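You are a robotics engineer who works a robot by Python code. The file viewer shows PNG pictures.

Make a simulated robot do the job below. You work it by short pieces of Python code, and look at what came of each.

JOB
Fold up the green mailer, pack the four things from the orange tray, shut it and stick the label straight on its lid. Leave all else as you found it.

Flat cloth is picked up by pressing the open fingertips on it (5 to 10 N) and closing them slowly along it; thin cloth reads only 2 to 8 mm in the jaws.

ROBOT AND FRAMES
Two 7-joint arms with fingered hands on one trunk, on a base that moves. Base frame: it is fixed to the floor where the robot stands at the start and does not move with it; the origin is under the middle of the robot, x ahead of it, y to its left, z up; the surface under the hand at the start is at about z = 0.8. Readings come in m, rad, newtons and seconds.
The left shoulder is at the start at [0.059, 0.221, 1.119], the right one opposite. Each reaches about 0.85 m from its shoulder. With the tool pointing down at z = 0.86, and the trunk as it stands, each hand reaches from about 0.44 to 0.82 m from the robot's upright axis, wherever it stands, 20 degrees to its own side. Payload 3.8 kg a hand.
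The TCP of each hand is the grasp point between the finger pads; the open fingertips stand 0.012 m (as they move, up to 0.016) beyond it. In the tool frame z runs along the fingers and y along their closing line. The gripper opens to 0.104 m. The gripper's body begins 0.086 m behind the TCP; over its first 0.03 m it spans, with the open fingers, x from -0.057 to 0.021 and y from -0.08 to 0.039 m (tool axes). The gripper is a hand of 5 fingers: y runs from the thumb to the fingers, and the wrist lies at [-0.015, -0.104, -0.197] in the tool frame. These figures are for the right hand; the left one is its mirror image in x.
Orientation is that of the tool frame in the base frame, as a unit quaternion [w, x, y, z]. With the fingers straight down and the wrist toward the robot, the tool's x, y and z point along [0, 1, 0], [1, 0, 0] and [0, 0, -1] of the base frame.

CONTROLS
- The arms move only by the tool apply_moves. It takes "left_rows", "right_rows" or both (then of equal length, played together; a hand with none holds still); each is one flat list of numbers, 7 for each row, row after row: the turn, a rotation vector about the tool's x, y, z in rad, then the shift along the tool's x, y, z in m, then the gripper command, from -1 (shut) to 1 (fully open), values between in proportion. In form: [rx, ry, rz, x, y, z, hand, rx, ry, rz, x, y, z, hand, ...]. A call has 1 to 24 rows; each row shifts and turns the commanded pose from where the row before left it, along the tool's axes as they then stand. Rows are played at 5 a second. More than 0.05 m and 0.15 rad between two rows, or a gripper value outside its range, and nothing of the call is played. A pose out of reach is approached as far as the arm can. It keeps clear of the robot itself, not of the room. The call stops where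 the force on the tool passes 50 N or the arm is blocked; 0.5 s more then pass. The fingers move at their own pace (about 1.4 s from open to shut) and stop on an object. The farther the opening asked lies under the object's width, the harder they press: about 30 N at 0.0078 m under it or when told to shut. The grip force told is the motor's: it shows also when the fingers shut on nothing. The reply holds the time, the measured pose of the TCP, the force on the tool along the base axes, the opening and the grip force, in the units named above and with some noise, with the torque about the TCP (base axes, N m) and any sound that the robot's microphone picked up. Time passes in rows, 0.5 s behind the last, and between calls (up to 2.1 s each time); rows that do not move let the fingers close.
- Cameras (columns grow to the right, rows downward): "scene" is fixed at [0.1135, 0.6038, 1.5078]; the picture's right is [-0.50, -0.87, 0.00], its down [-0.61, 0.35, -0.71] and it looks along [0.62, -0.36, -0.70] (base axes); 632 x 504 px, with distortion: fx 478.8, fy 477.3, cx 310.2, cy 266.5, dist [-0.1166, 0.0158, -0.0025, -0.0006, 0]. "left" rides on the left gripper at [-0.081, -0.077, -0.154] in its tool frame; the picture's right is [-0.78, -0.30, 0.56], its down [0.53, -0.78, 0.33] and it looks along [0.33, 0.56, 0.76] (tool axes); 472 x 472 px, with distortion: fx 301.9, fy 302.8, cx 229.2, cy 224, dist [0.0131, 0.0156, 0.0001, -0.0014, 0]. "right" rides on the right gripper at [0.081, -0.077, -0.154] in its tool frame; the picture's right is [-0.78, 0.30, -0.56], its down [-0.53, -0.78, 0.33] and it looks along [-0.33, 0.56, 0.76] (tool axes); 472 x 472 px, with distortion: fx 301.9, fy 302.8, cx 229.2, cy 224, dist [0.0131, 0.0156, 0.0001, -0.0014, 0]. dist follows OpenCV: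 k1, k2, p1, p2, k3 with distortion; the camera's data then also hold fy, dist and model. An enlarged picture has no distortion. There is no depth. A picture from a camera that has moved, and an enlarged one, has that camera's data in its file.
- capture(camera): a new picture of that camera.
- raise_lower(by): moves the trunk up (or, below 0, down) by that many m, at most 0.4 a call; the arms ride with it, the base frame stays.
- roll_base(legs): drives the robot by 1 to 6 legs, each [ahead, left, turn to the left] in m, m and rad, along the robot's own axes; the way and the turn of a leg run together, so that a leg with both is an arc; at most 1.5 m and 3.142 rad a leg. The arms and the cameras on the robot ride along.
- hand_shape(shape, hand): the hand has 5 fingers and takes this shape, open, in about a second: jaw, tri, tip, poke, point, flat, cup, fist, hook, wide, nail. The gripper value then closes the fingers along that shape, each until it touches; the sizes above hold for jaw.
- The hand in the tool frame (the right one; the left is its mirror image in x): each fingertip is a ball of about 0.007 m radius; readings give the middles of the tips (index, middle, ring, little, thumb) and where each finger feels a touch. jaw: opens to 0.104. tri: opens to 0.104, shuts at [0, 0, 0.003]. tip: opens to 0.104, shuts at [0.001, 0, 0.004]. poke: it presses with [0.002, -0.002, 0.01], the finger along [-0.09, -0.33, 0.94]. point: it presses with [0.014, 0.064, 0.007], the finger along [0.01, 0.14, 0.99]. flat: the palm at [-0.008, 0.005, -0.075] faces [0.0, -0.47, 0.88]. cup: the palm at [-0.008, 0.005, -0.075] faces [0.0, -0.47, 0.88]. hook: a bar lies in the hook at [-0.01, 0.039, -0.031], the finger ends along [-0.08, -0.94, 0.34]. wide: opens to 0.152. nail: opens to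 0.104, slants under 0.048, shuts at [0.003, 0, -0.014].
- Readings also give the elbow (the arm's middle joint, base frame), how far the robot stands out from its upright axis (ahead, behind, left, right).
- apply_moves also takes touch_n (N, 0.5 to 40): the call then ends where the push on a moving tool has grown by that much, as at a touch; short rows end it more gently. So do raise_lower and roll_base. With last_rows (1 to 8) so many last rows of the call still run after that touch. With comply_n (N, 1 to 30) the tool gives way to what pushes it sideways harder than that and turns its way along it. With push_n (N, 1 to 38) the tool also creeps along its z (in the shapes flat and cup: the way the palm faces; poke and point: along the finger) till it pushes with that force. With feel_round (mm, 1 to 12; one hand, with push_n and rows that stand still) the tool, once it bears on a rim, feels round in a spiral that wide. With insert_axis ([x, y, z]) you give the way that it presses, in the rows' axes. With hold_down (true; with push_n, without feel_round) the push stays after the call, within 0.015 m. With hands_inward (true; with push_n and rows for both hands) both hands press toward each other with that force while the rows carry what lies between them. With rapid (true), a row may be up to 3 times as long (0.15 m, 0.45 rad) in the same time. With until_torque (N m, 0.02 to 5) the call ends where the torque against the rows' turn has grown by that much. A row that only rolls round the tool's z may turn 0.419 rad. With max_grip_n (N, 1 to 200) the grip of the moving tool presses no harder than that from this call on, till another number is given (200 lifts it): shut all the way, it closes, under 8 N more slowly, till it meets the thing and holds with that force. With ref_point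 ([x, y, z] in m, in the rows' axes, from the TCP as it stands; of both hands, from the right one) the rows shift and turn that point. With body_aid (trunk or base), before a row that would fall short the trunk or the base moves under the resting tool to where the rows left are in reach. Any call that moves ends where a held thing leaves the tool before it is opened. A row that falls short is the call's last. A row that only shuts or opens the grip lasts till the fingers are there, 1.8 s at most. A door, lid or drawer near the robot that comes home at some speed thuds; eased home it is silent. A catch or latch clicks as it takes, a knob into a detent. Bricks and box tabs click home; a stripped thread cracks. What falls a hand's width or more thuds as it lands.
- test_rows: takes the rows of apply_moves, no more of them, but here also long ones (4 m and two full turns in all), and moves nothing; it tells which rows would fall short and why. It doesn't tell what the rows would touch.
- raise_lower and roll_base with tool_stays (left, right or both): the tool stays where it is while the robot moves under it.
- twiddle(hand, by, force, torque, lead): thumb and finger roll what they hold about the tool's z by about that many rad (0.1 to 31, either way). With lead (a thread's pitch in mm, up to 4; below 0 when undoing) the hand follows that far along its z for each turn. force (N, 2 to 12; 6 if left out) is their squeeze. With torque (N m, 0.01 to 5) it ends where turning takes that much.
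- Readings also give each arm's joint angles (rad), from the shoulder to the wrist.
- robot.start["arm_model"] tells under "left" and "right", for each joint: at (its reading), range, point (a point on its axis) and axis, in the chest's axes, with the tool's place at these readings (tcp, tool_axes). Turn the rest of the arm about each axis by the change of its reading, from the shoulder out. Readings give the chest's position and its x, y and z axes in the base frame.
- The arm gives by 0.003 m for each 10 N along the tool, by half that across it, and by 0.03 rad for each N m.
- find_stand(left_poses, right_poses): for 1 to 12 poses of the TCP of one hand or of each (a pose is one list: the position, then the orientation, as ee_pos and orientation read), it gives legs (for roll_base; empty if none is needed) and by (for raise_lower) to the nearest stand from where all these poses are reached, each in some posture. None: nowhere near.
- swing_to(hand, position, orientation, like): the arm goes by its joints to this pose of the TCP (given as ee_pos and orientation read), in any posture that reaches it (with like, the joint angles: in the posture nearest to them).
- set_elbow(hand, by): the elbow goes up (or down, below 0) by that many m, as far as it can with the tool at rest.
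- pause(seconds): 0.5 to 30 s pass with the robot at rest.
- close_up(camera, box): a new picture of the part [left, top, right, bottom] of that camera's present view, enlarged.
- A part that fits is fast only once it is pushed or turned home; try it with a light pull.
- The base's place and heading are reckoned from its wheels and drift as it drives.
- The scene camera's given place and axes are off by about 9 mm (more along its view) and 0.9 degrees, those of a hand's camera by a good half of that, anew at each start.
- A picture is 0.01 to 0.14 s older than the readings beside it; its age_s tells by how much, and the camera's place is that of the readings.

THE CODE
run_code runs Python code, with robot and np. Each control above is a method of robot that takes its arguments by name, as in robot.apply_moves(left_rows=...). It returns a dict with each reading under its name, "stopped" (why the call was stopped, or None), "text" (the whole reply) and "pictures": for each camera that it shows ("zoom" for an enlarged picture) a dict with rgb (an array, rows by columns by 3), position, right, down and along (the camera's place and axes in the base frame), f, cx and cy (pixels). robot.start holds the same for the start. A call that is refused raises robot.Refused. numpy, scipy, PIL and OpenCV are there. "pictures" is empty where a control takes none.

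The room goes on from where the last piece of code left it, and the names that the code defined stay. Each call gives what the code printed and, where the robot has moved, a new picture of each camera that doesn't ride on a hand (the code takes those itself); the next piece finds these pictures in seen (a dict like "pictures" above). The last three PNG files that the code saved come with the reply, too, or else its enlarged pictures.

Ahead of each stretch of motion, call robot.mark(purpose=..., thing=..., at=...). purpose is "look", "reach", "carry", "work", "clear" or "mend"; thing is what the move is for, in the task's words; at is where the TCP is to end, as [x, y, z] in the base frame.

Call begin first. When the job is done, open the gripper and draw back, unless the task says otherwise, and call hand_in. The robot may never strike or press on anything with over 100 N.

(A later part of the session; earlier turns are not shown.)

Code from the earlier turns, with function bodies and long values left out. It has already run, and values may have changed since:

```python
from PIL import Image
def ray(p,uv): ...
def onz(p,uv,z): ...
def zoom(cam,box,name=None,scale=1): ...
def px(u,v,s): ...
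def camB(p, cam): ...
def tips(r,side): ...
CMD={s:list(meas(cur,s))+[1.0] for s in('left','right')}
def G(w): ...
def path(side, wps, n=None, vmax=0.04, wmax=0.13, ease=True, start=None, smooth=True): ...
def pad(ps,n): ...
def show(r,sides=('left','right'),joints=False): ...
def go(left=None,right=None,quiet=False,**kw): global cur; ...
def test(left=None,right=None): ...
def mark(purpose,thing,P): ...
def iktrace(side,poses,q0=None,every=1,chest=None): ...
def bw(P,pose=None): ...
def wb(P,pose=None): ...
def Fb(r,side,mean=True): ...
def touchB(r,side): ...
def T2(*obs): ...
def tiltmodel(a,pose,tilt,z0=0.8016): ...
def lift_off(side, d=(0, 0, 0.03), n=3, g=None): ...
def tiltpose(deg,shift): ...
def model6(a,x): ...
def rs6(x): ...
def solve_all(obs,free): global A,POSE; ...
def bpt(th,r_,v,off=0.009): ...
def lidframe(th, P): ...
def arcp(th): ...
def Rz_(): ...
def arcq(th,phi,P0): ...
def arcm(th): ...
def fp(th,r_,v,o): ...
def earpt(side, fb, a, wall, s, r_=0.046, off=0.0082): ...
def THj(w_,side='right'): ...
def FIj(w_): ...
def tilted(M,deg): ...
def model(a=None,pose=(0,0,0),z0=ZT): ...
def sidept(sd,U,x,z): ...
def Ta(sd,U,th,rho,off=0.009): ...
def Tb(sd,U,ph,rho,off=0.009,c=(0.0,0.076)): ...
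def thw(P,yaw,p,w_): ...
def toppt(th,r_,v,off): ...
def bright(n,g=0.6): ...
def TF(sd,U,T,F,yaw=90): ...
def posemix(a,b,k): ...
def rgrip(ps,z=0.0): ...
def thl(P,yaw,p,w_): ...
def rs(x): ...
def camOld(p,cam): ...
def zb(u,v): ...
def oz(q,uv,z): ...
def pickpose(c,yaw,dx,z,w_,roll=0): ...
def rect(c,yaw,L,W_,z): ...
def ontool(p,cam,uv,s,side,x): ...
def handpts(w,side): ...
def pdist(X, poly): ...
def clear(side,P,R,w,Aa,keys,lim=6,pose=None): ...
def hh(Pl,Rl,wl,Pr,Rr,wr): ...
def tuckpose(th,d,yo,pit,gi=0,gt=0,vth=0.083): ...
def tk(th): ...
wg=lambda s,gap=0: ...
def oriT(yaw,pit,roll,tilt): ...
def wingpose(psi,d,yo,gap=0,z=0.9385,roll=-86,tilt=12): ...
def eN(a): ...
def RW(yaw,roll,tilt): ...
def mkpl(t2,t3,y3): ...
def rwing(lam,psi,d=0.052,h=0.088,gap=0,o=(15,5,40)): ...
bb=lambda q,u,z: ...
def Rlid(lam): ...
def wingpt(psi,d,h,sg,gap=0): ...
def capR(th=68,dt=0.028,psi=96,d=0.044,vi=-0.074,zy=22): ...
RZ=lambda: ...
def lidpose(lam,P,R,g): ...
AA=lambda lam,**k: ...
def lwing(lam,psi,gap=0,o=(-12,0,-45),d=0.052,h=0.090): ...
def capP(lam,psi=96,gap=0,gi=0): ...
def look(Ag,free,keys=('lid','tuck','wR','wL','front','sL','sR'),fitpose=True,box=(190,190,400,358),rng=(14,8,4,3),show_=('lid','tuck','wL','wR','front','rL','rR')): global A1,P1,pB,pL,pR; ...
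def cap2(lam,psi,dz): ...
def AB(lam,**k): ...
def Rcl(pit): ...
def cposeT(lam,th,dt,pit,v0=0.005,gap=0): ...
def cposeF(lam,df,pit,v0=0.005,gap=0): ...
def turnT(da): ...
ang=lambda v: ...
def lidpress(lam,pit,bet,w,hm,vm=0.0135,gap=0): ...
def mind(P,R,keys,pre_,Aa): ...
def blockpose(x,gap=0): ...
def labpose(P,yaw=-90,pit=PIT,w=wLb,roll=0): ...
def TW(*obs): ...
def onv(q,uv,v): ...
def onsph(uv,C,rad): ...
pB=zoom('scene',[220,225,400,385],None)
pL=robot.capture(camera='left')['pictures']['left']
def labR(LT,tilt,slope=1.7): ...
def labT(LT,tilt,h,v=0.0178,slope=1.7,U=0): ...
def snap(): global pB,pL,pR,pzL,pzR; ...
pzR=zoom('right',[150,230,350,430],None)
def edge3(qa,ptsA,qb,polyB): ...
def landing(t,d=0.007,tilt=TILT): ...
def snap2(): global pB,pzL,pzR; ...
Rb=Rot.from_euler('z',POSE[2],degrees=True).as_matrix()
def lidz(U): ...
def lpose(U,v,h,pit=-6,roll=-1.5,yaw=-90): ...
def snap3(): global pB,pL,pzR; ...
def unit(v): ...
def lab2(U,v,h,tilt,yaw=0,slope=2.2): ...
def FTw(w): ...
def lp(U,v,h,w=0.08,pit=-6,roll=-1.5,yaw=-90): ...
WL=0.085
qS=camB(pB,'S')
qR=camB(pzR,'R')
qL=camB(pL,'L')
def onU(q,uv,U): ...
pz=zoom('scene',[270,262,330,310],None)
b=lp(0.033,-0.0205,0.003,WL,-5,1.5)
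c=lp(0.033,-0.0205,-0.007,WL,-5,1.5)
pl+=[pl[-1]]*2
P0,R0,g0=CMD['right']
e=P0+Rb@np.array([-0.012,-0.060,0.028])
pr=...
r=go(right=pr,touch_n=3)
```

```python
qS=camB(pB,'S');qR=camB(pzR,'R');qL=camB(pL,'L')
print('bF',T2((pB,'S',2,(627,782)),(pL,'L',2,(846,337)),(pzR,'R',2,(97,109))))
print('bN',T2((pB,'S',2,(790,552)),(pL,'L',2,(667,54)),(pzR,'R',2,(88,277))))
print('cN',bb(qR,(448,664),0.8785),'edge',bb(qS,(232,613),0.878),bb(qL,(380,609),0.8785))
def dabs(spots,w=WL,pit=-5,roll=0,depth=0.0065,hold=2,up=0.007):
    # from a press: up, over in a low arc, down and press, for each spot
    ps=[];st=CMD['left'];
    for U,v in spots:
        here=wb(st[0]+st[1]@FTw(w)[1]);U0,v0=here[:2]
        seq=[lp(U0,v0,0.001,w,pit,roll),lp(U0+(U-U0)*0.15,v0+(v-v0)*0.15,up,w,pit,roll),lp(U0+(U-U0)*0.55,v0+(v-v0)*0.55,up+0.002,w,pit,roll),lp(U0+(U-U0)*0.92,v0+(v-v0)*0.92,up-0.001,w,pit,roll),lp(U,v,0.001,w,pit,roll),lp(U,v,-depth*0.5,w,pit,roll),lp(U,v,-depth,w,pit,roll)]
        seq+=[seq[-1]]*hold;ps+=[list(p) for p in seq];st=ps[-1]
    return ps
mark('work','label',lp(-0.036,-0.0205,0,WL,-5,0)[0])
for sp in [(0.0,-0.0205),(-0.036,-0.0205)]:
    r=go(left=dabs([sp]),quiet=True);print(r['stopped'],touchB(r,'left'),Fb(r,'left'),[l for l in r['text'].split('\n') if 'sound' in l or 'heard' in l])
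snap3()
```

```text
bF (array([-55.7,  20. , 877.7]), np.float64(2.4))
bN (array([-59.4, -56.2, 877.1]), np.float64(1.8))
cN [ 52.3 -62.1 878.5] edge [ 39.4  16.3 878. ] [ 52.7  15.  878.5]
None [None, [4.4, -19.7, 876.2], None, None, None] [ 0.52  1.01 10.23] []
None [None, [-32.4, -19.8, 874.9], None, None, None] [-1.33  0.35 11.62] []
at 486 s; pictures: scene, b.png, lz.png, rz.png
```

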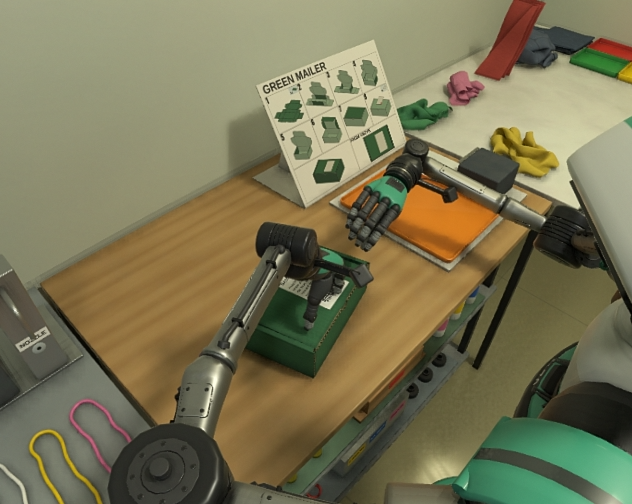

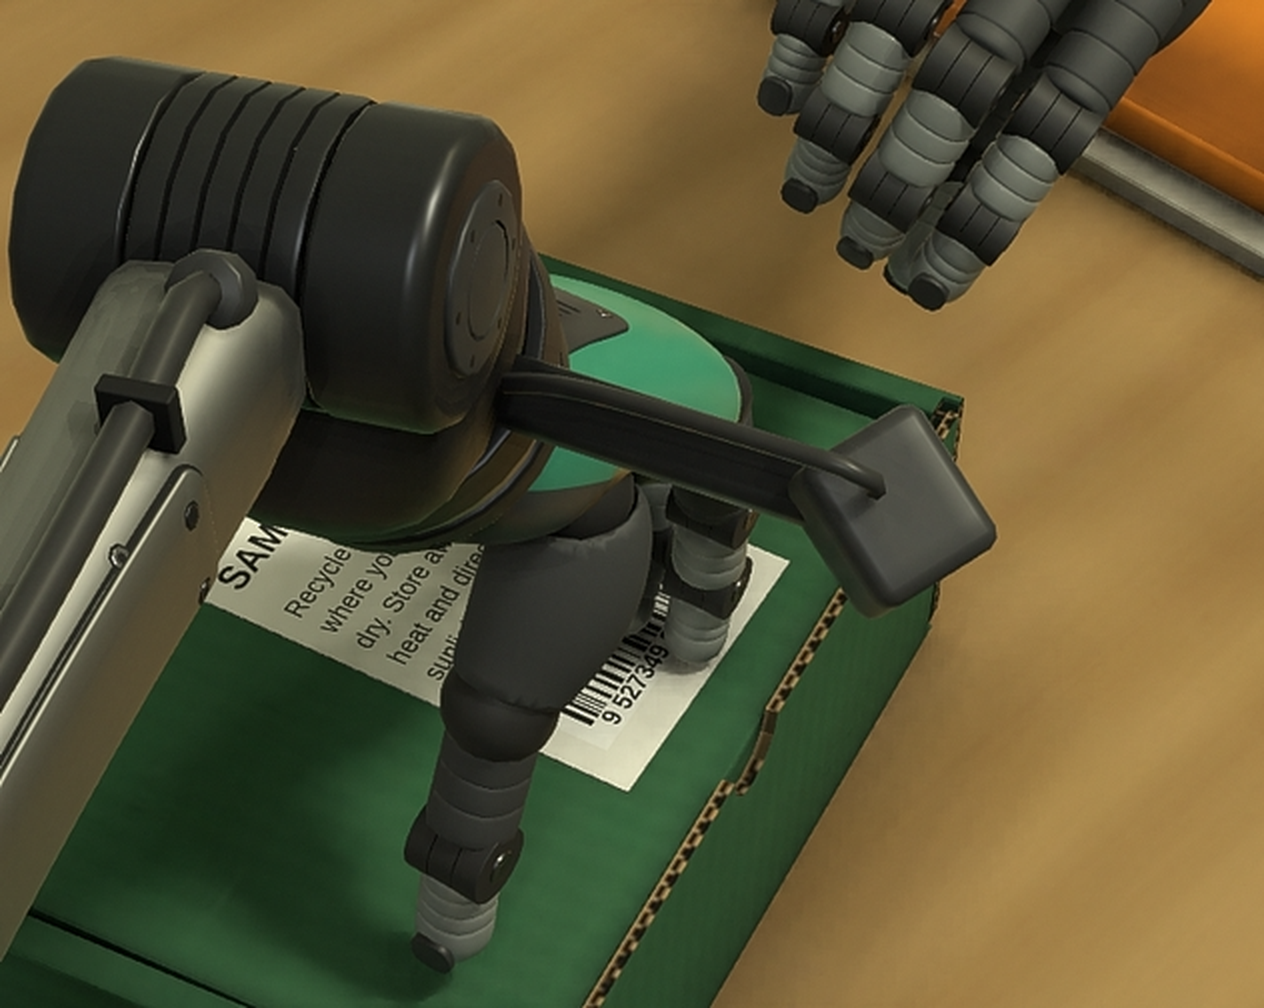

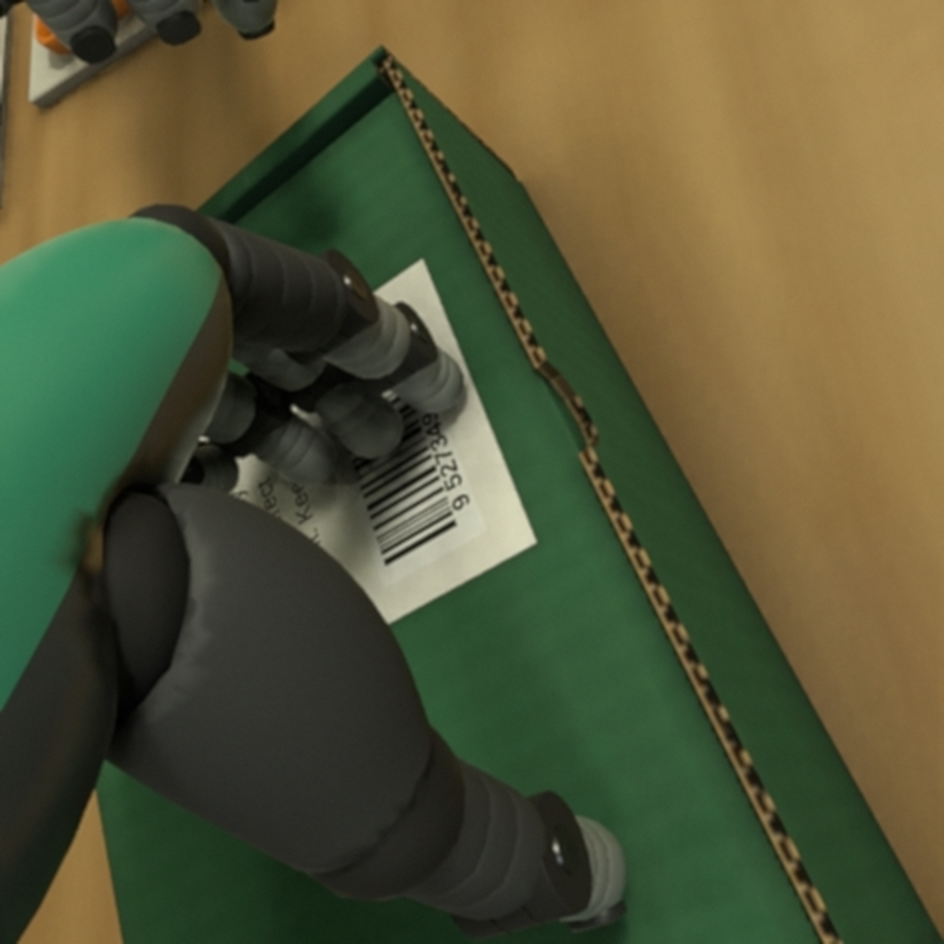

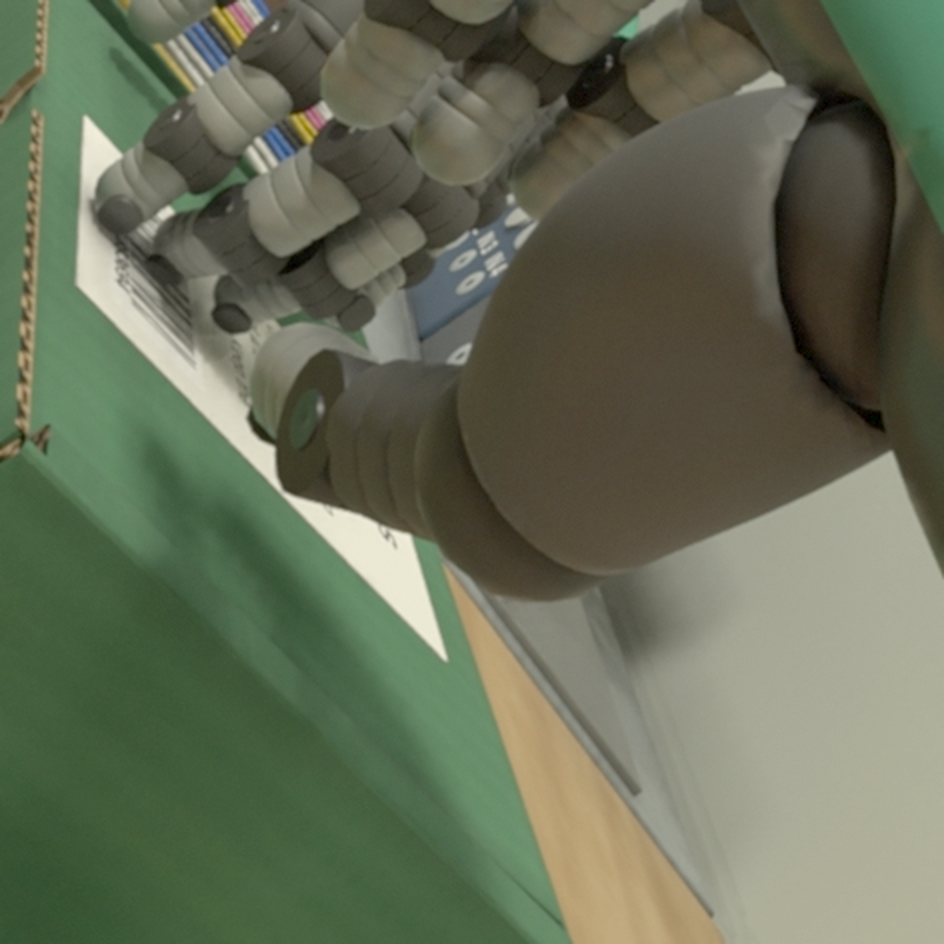

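```python
RE=(np.array([-0.03,-0.27,1.02]),(45,25,0),G(0.07))
P0,R0,g0=CMD['right']
pr=path('right',[(P0+np.array([0.003,-0.035,0.035]),(98,42,-16),None),RE])
print(len(pr));iktrace('right',pr,every=4)
spots=[(-0.038,-0.044),(-0.002,-0.046),(0.035,-0.048),(0.037,0.002),(0.001,0.004),(-0.035,0.006)]
pl=dabs(spots[:2])
print(min(hh(a[0],a[1],WL,b[0],b[1],0.05) for a,b in zip(pl,pad(pr,len(pl)))))
test(pl,pr)
mark('work','label',lp(*spots[1],0,WL,-5,0)[0])
r=go(pl,pr,quiet=True);print(r['stopped'],touchB(r,'left'),Fb(r,'left'))
for sp in spots[2:]:
    if r['stopped']: break
    mark('work','label',lp(*sp,0,WL,-5,0)[0])
    r=go(left=dabs([sp]),quiet=True);print(r['stopped'],touchB(r,'left'),Fb(r,'left'))
show(r)
snap3()
```

```text
12
0 [-0.024 -0.146  0.938] [104.  45. -18.] e0.000 [ 0.83  0.63 -0.35  1.35  2.18 -1.65 -1.63] elb [-0.3  -0.38  0.94] wr [ 0.02 -0.35  1.01] d0.521
4 [-0.022 -0.214  0.991] [ 82.  38. -10.] e0.000 [ 0.64  0.77 -0.03  1.65  2.03 -1.46 -1.19] elb [-0.35 -0.42  0.94] wr [-0.05 -0.42  1.08] d0.466
8 [-0.025 -0.261  1.016] [58. 30. -2.] e0.000 [ 0.45  0.93  0.17  1.89  1.82 -1.25 -0.73] elb [-0.4  -0.46  0.96] wr [-0.12 -0.43  1.13] d0.411
11 [-0.03 -0.27  1.02] [45. 25.  0.] e0.000 [ 0.34  1.05  0.24  2.04  1.66 -1.14 -0.4 ] elb [-0.42 -0.48  0.99] wr [-0.15 -0.41  1.15] d0.377
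(0.06, 'm2', 'm0')
every row is in reach
left fingertips at the last pose, as now bent (base frame): [[0.625, 0.287, 0.875], [0.638, 0.298, 0.877], [0.652, 0.305, 0.879], [0.665, 0.313, 0.894], [0.574, 0.374, 0.886]]
right fingertips at the last pose, as now bent (base frame): [[0.659, 0.101, 1.026], [0.674, 0.093, 1.026], [0.689, 0.085, 1.029], [0.699, 0.074, 1.041], [0.645, 0.062, 1.008]]
None [None, [1.4, -45.0, 874.8], None, None, None] [-0.52  0.64 11.99]
None [None, [38.9, -47.3, 879.0], None, None, None] [-2.14  0.25 10.47]
None [None, [43.3, 2.1, 876.5], None, None, None] [ 0.4  -0.24 10.17]
None [None, [4.9, 4.4, 877.6], None, None, None] [-0.49  0.28  9.6 ]
None [None, [-31.3, 6.0, 874.8], None, None, None] [-0.32  0.76 10.86]
t 498.1 stopped: None
left P [-53.7  25.6 890.4] ypr [-73.1  -4.4   0.6] dP [ 1.  -1.2  5.4] F [ 0.4  1.4 12.2] w 0.086 gf 0.0 
right P [ -31.  -268.8 1019.7] ypr [45.4 25.5  0. ] dP [-1.   1.2 -0.3] F [-0.8 -0.5 -0.3] w 0.0672 gf 0.1 
  | left_mean force: [-0.69, 0.46, 10.86]
  | left_touch: [-, [0.0135, 0.049, 0.012], -, -, -]
  | right_mean force: [-0.08, 0.04, -0.14]
  | left joints allow a turn about the tool's z of: [2.618, -3.142]
at 498 s; pictures: scene, b.png, lz.png, rz.png
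```

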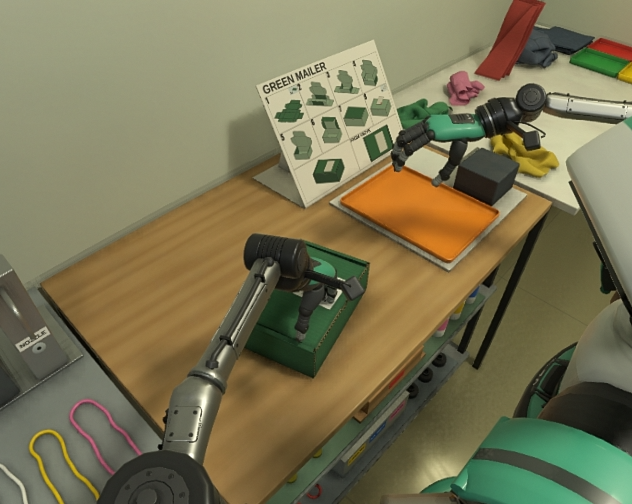

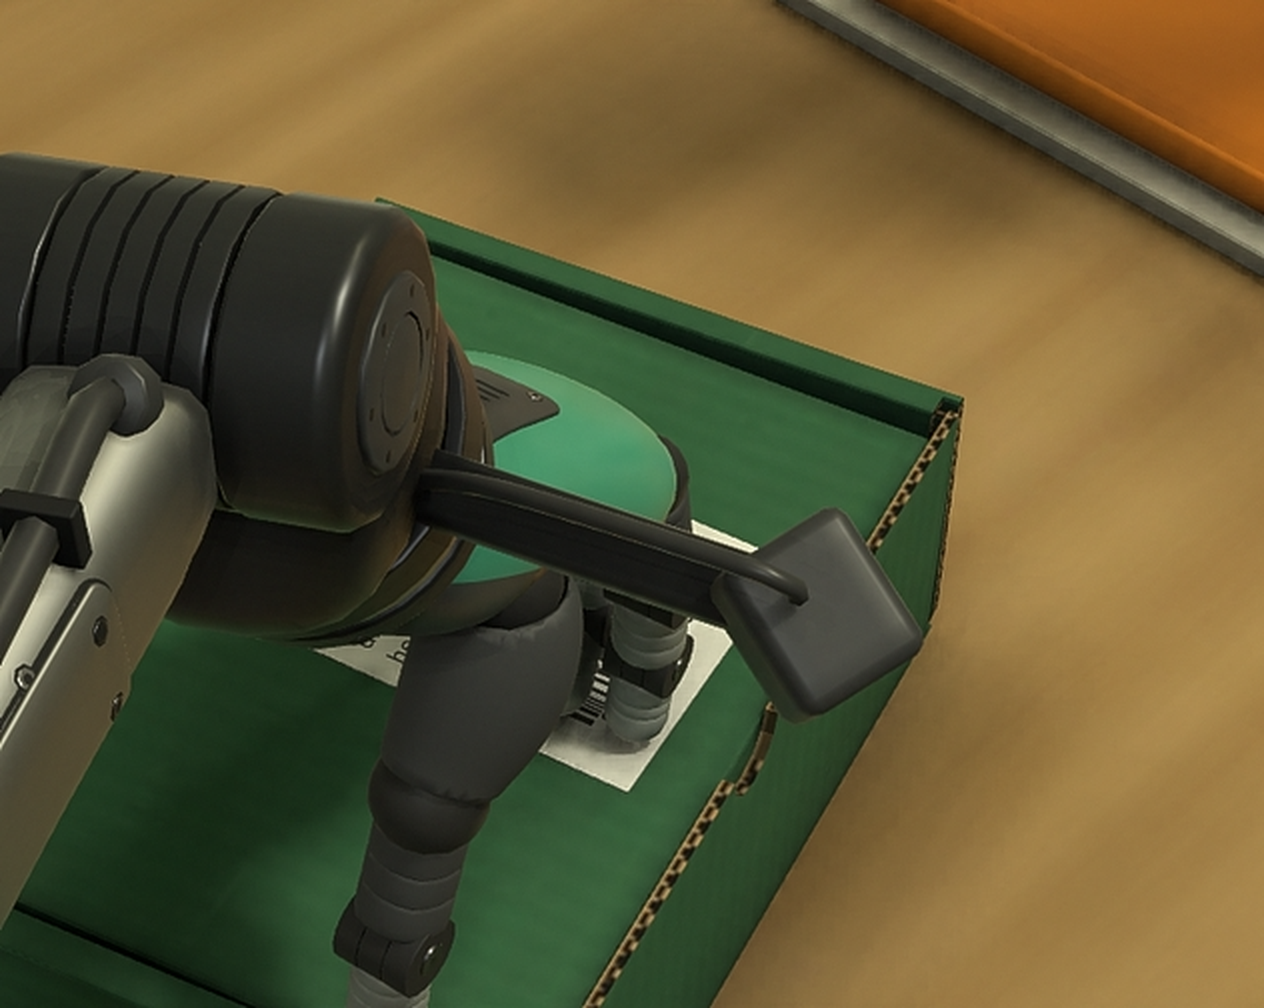

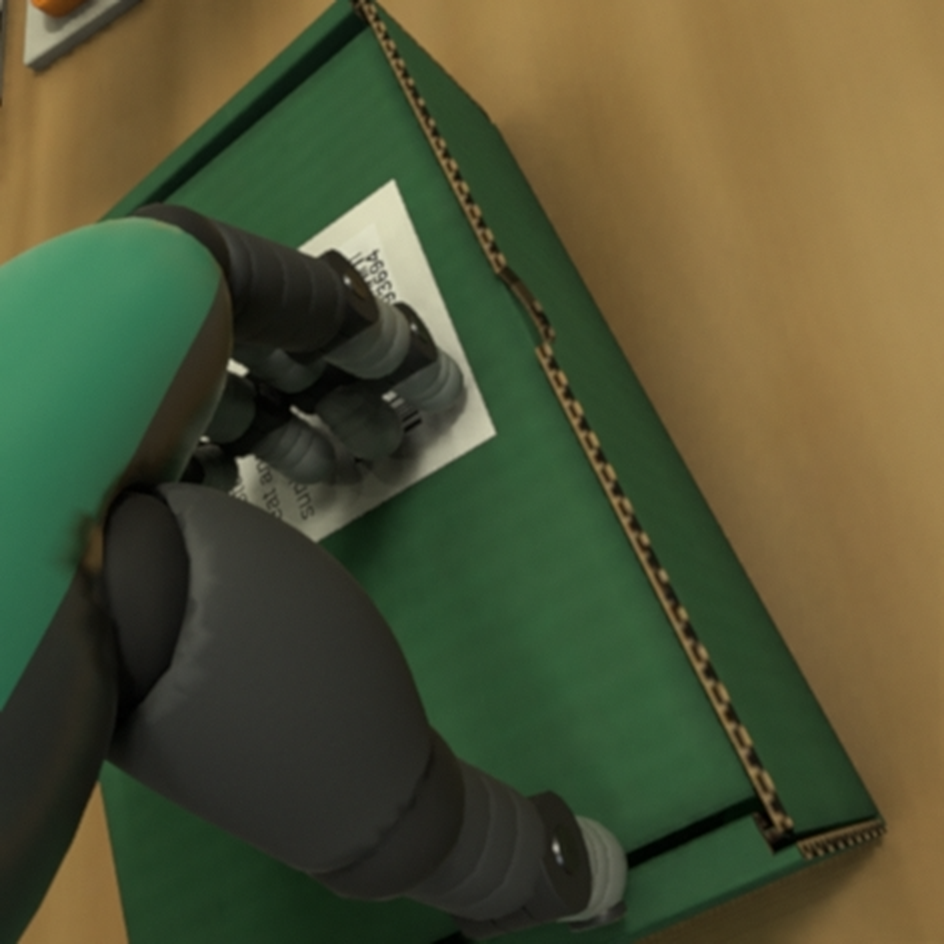

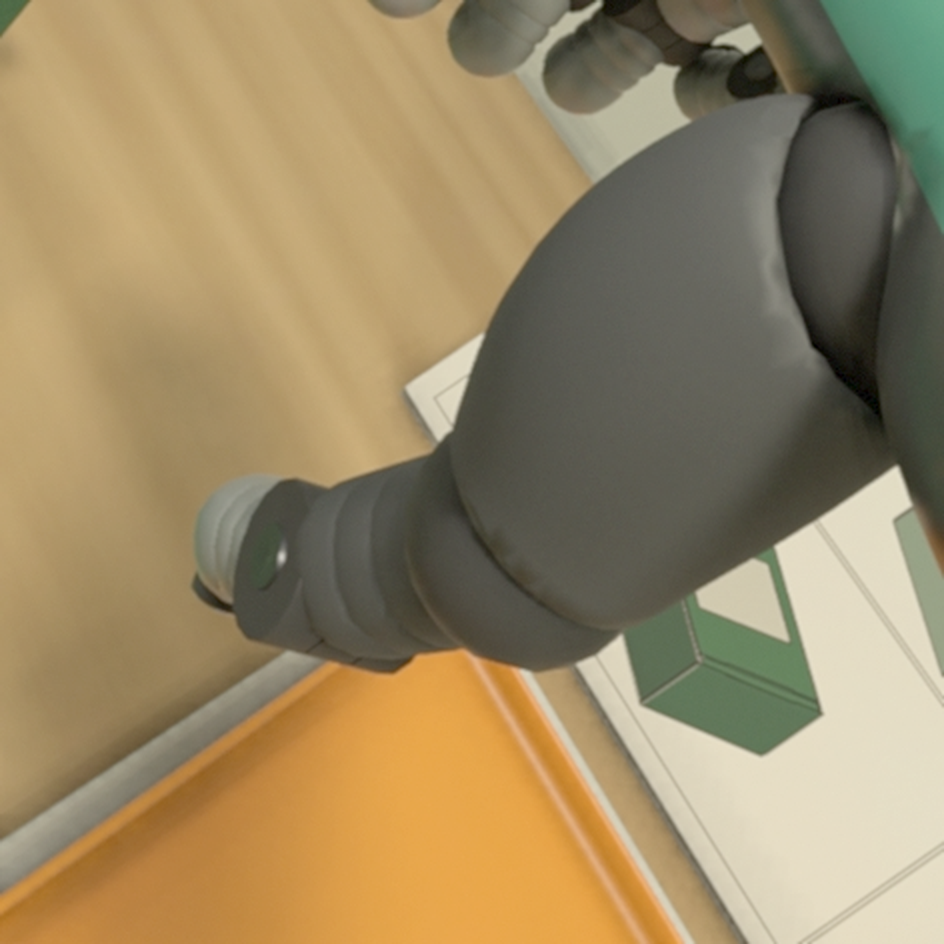

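```python
P0,R0,g0=CMD['left']
LE=(np.array([0.0,0.28,1.01]),(-40,18,0),G(0.085))
pl=path('left',[(P0+np.array([0,0.001,0.018]),None,None),(P0+np.array([0.005,0.05,0.06]),(-66,0,0),None),LE])
print(len(pl));iktrace('left',pl,every=4)
mark('clear','label',LE[0])
r=go(left=pl)
pB=zoom('scene',[220,225,400,385],None);Image.fromarray(pB['rgb']).resize((1264,1008),Image.LANCZOS).save('b.png')
pZ=zoom('scene',[270,250,365,326],None);Image.fromarray(pZ['rgb']).resize((1264,1008),Image.LANCZOS).save('z.png')
pL=robot.capture(camera='left')['pictures']['left'];pR=robot.capture(camera='right')['pictures']['right']
Image.fromarray(np.hstack([pL['rgb'],pR['rgb']])).resize((1416,708),Image.LANCZOS).save('h.png')
```

```text
10
0 [-0.055  0.028  0.9  ] [-73.  -5.   0.] e0.000 [ 1.57  0.72 -1.4   1.85  1.56 -1.11 -0.19] elb [-0.24  0.39  1.08] wr [-0.07  0.12  1.11] d0.422
4 [-0.04   0.135  0.974] [-58.   6.   1.] e0.000 [ 1.44  1.1  -1.1   2.02  1.63 -1.07 -0.16] elb [-0.32  0.47  1.08] wr [-0.09  0.25  1.16] d0.382
8 [-0.005  0.265  1.009] [-42.  17.   0.] e0.000 [ 1.2   1.42 -0.83  1.95  1.81 -0.87 -0.3 ] elb [-0.41  0.51  1.1 ] wr [-0.11  0.38  1.17] d0.398
9 [0.   0.28 1.01] [-40.  18.   0.] e0.000 [ 1.14  1.44 -0.78  1.93  1.83 -0.84 -0.32] elb [-0.42  0.51  1.1 ] wr [-0.11  0.39  1.17] d0.403
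t 500.6 stopped: None
left P [9.0000e-01 2.8030e+02 1.0101e+03] ypr [-39.9  17.4   0.3] dP [0.9 0.3 0.1] F [-0.1  0.3  0.6] w 0.0872 gf 0.1 
  | left joints allow a turn about the tool's z of: [2.793, -2.967]
at 501 s; pictures: scene, b.png, z.png, h.png
```

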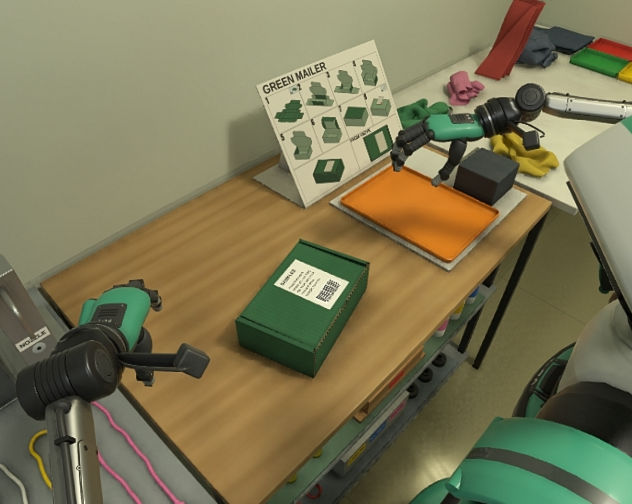

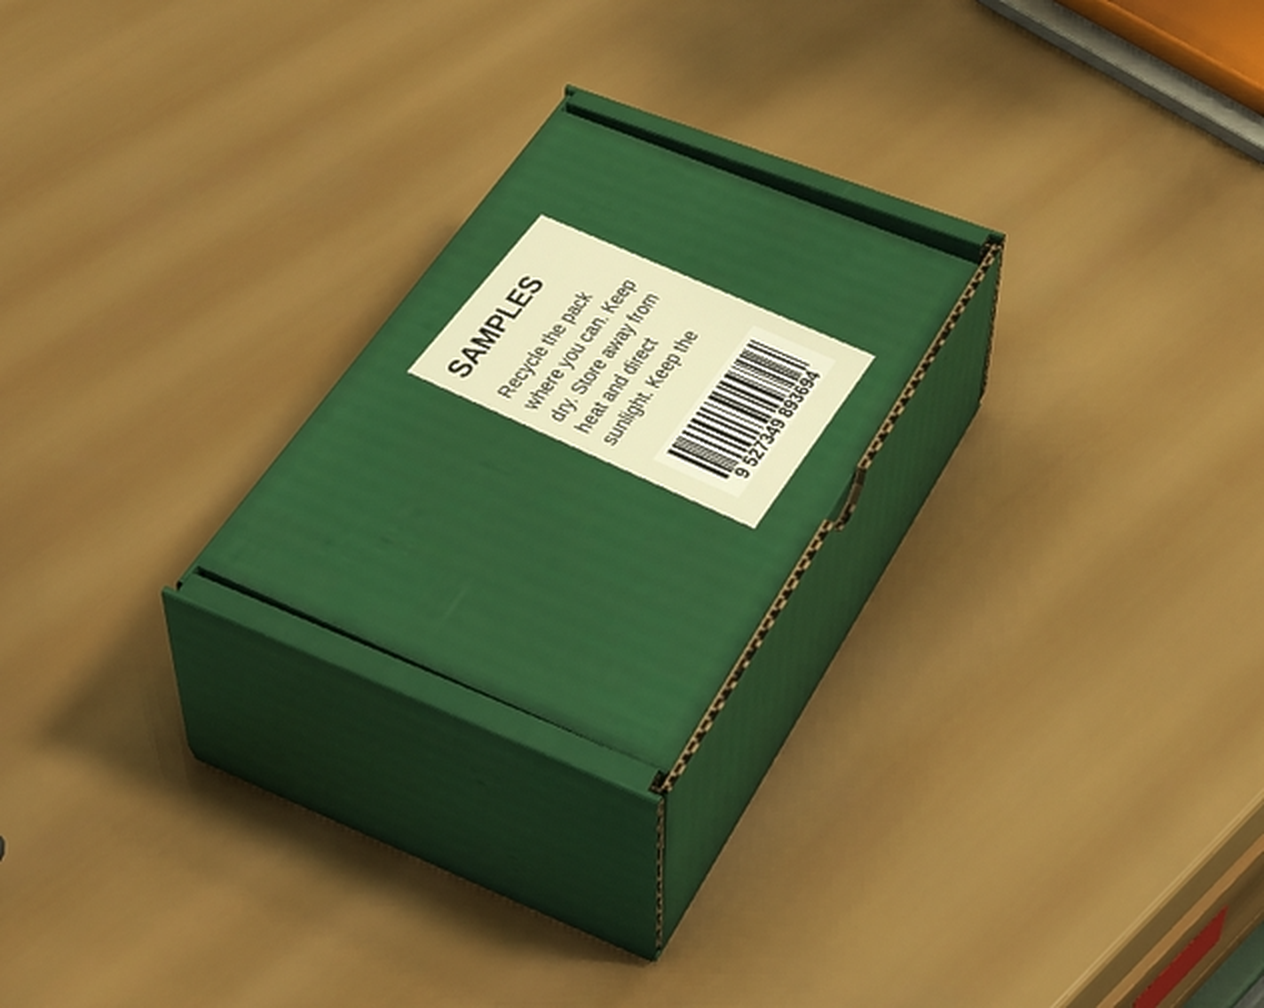

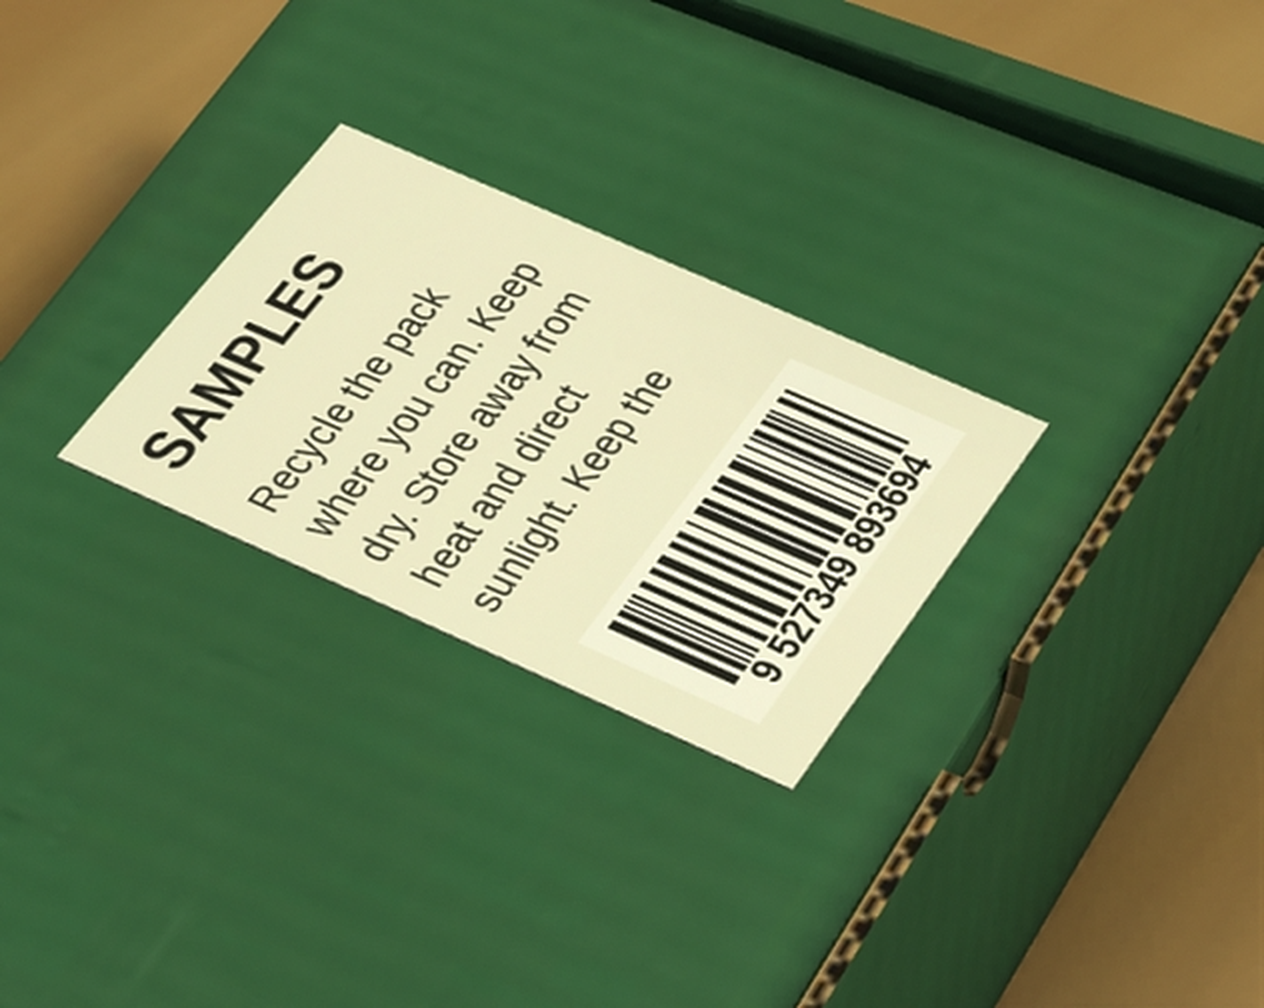

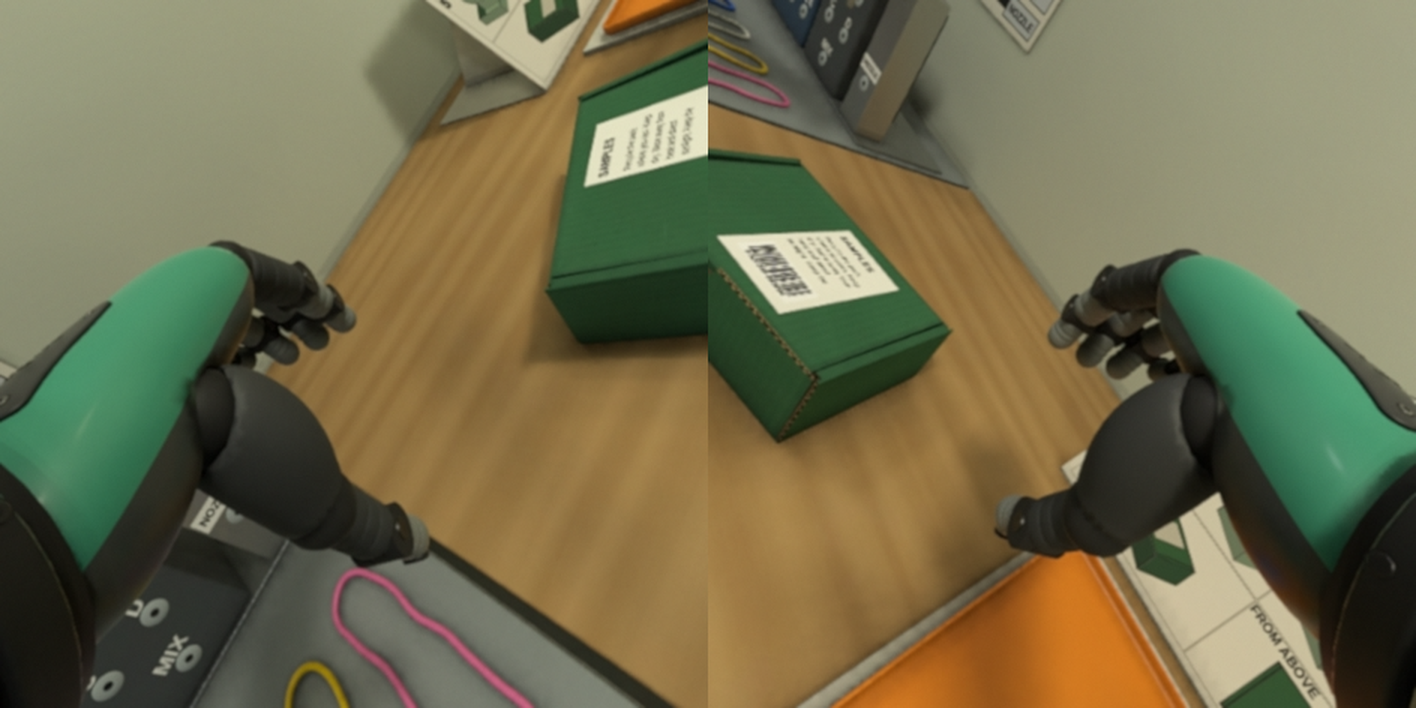

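```python
qZ=camB(pZ,'S');qB=camB(pB,'S')
def onlid(q,uv):
    z=0.876
    for _ in range(4): X=wb(onz(q,px(*uv,2),z)[0]);z=lidz(X[0])+0.0003
    return X*1000
Cn={k:onlid(qZ,uv) for k,uv in dict(cN=(340,123),cF=(57,457),bF=(793,790),bN=(1049,423)).items()}
print({k:np.round(v,1) for k,v in Cn.items()},'centre',np.round(np.mean(list(Cn.values()),0),1))
ang=lambda a,b:np.degrees(np.arctan2(*(b-a)[1::-1]))
print('long',ang(Cn['bF'],Cn['cF']),ang(Cn['bN'],Cn['cN']),'short',ang(Cn['bN'],Cn['bF'])-90,ang(Cn['cN'],Cn['cF'])-90)
Bc={nm:wb(onz(qB,px(*uv,2),0.880)[0])*1000 for nm,uv in dict(br=(568,86),fr=(1004,235),fl=(658,796),bl=(163,588)).items()}
print({k:np.round(v,1) for k,v in Bc.items()});print('box',ang(Bc['fr'],Bc['br']),ang(Bc['fl'],Bc['bl']),ang(Bc['fr'],Bc['fl'])-90,ang(Bc['br'],Bc['bl'])-90)
a=robot.start['pictures']['scene']['rgb'];b=robot.capture(camera='scene')['pictures']['scene']['rgb']
Image.fromarray(np.hstack([a,b])).resize((1896,756),Image.LANCZOS).save('cmp.png')
pz=zoom('scene',[290,40,410,136],None);Image.fromarray(pz['rgb']).resize((1264,1008),Image.LANCZOS).save('card.png')
pz=zoom('right',[0,80,180,300],None);Image.fromarray(np.clip((pz['rgb']/255.)**0.7*255,0,255).astype(np.uint8)).resize((944,944),Image.LANCZOS).save('rz.png')
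```

```text
{'cN': array([ 53.8, -60.6, 878.1]), 'cF': array([ 57. ,  15.4, 878.2]), 'bF': array([-57.1,  19.8, 873.6]), 'bN': array([-60.2, -56.4, 873.5])} centre [ -1.6 -20.4 875.8]
long -2.2260833041495984 -2.1003335136789607 short -2.345914489313259 -2.35143209676599
{'br': array([  73.5, -115.4,  880. ]), 'fr': array([ -76.8, -115. ,  880. ]), 'fl': array([-75.4, 116. , 880. ]), 'bl': array([ 74.9, 116.4, 880. ])}
box -0.14603084575772074 0.13163347202397588 -0.35013878643776764 -0.3416241759540952
at 501 s; pictures: cmp.png, card.png, rz.png
```

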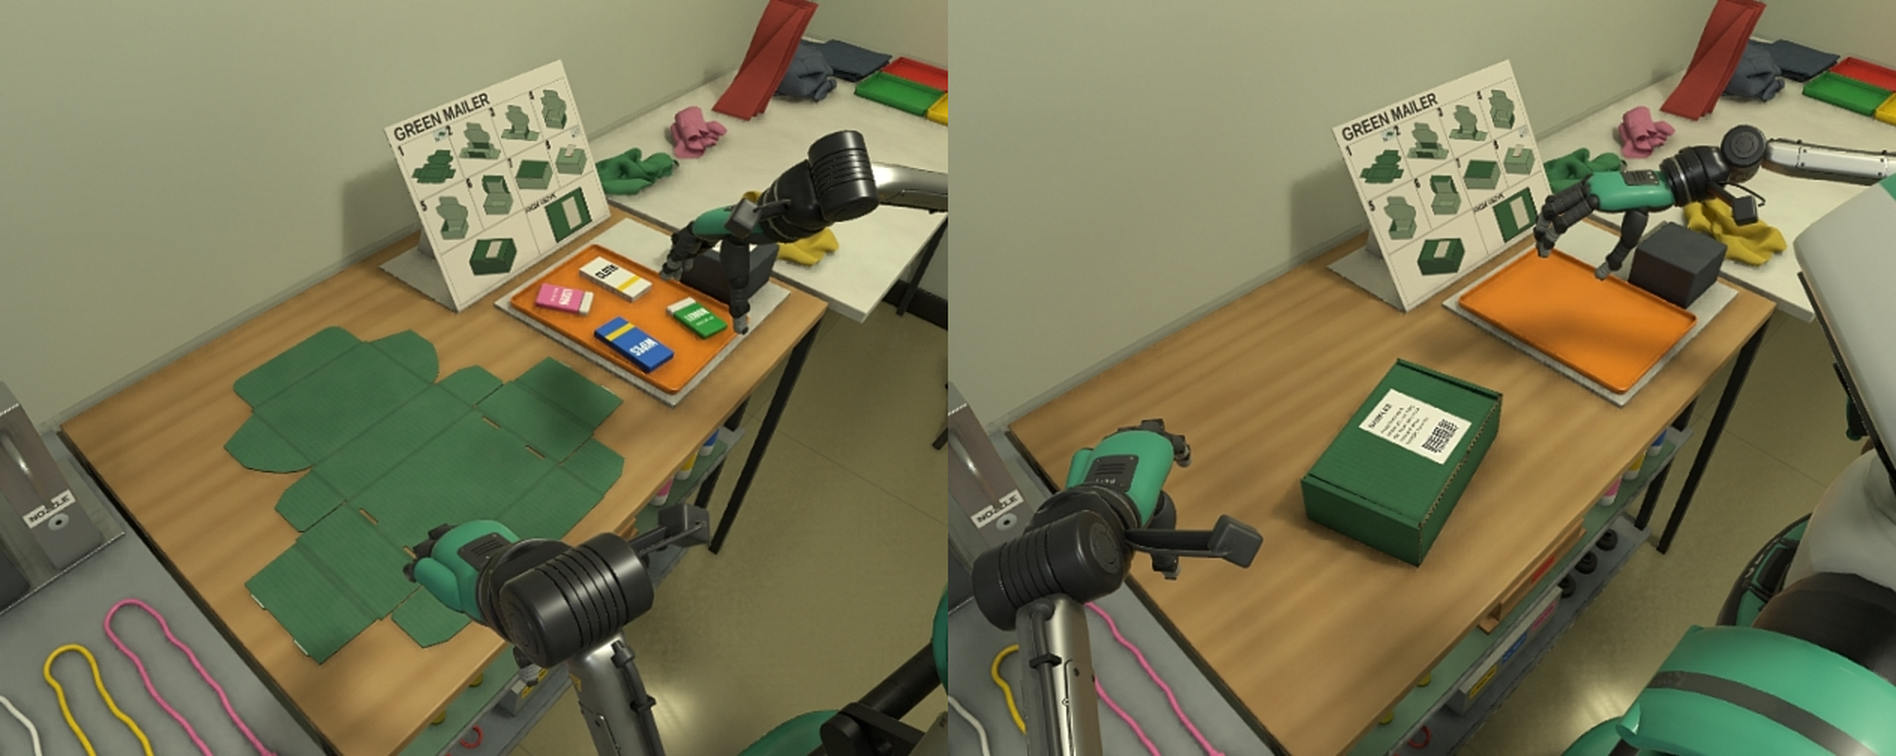

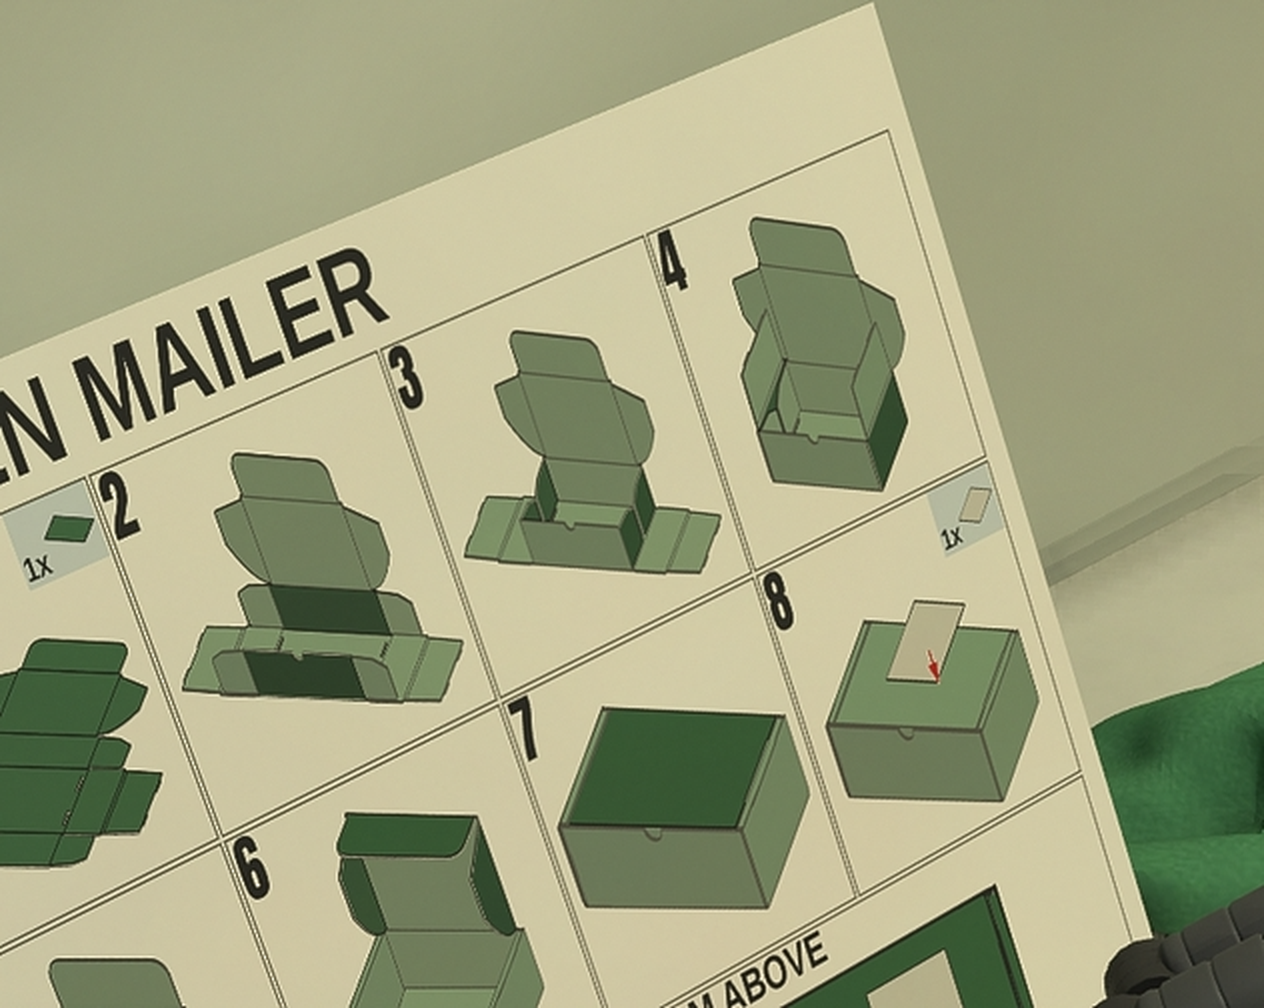

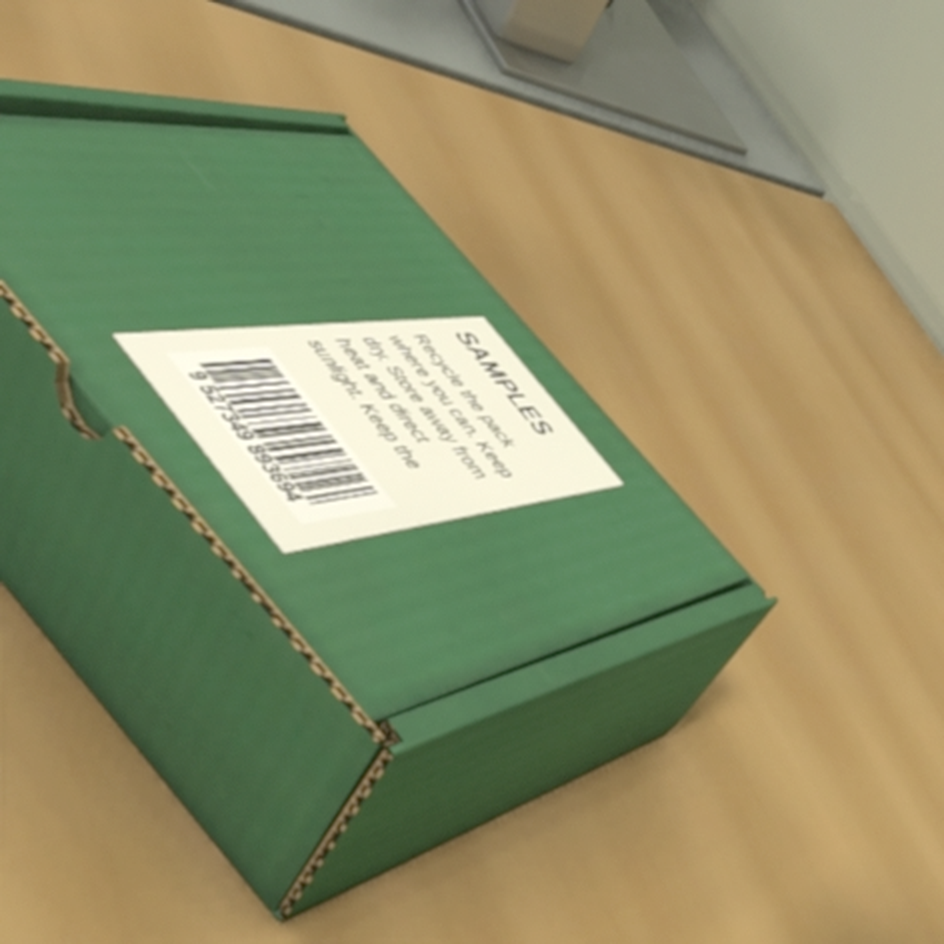

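Request:
hand_in()

```text
Handed in.
```

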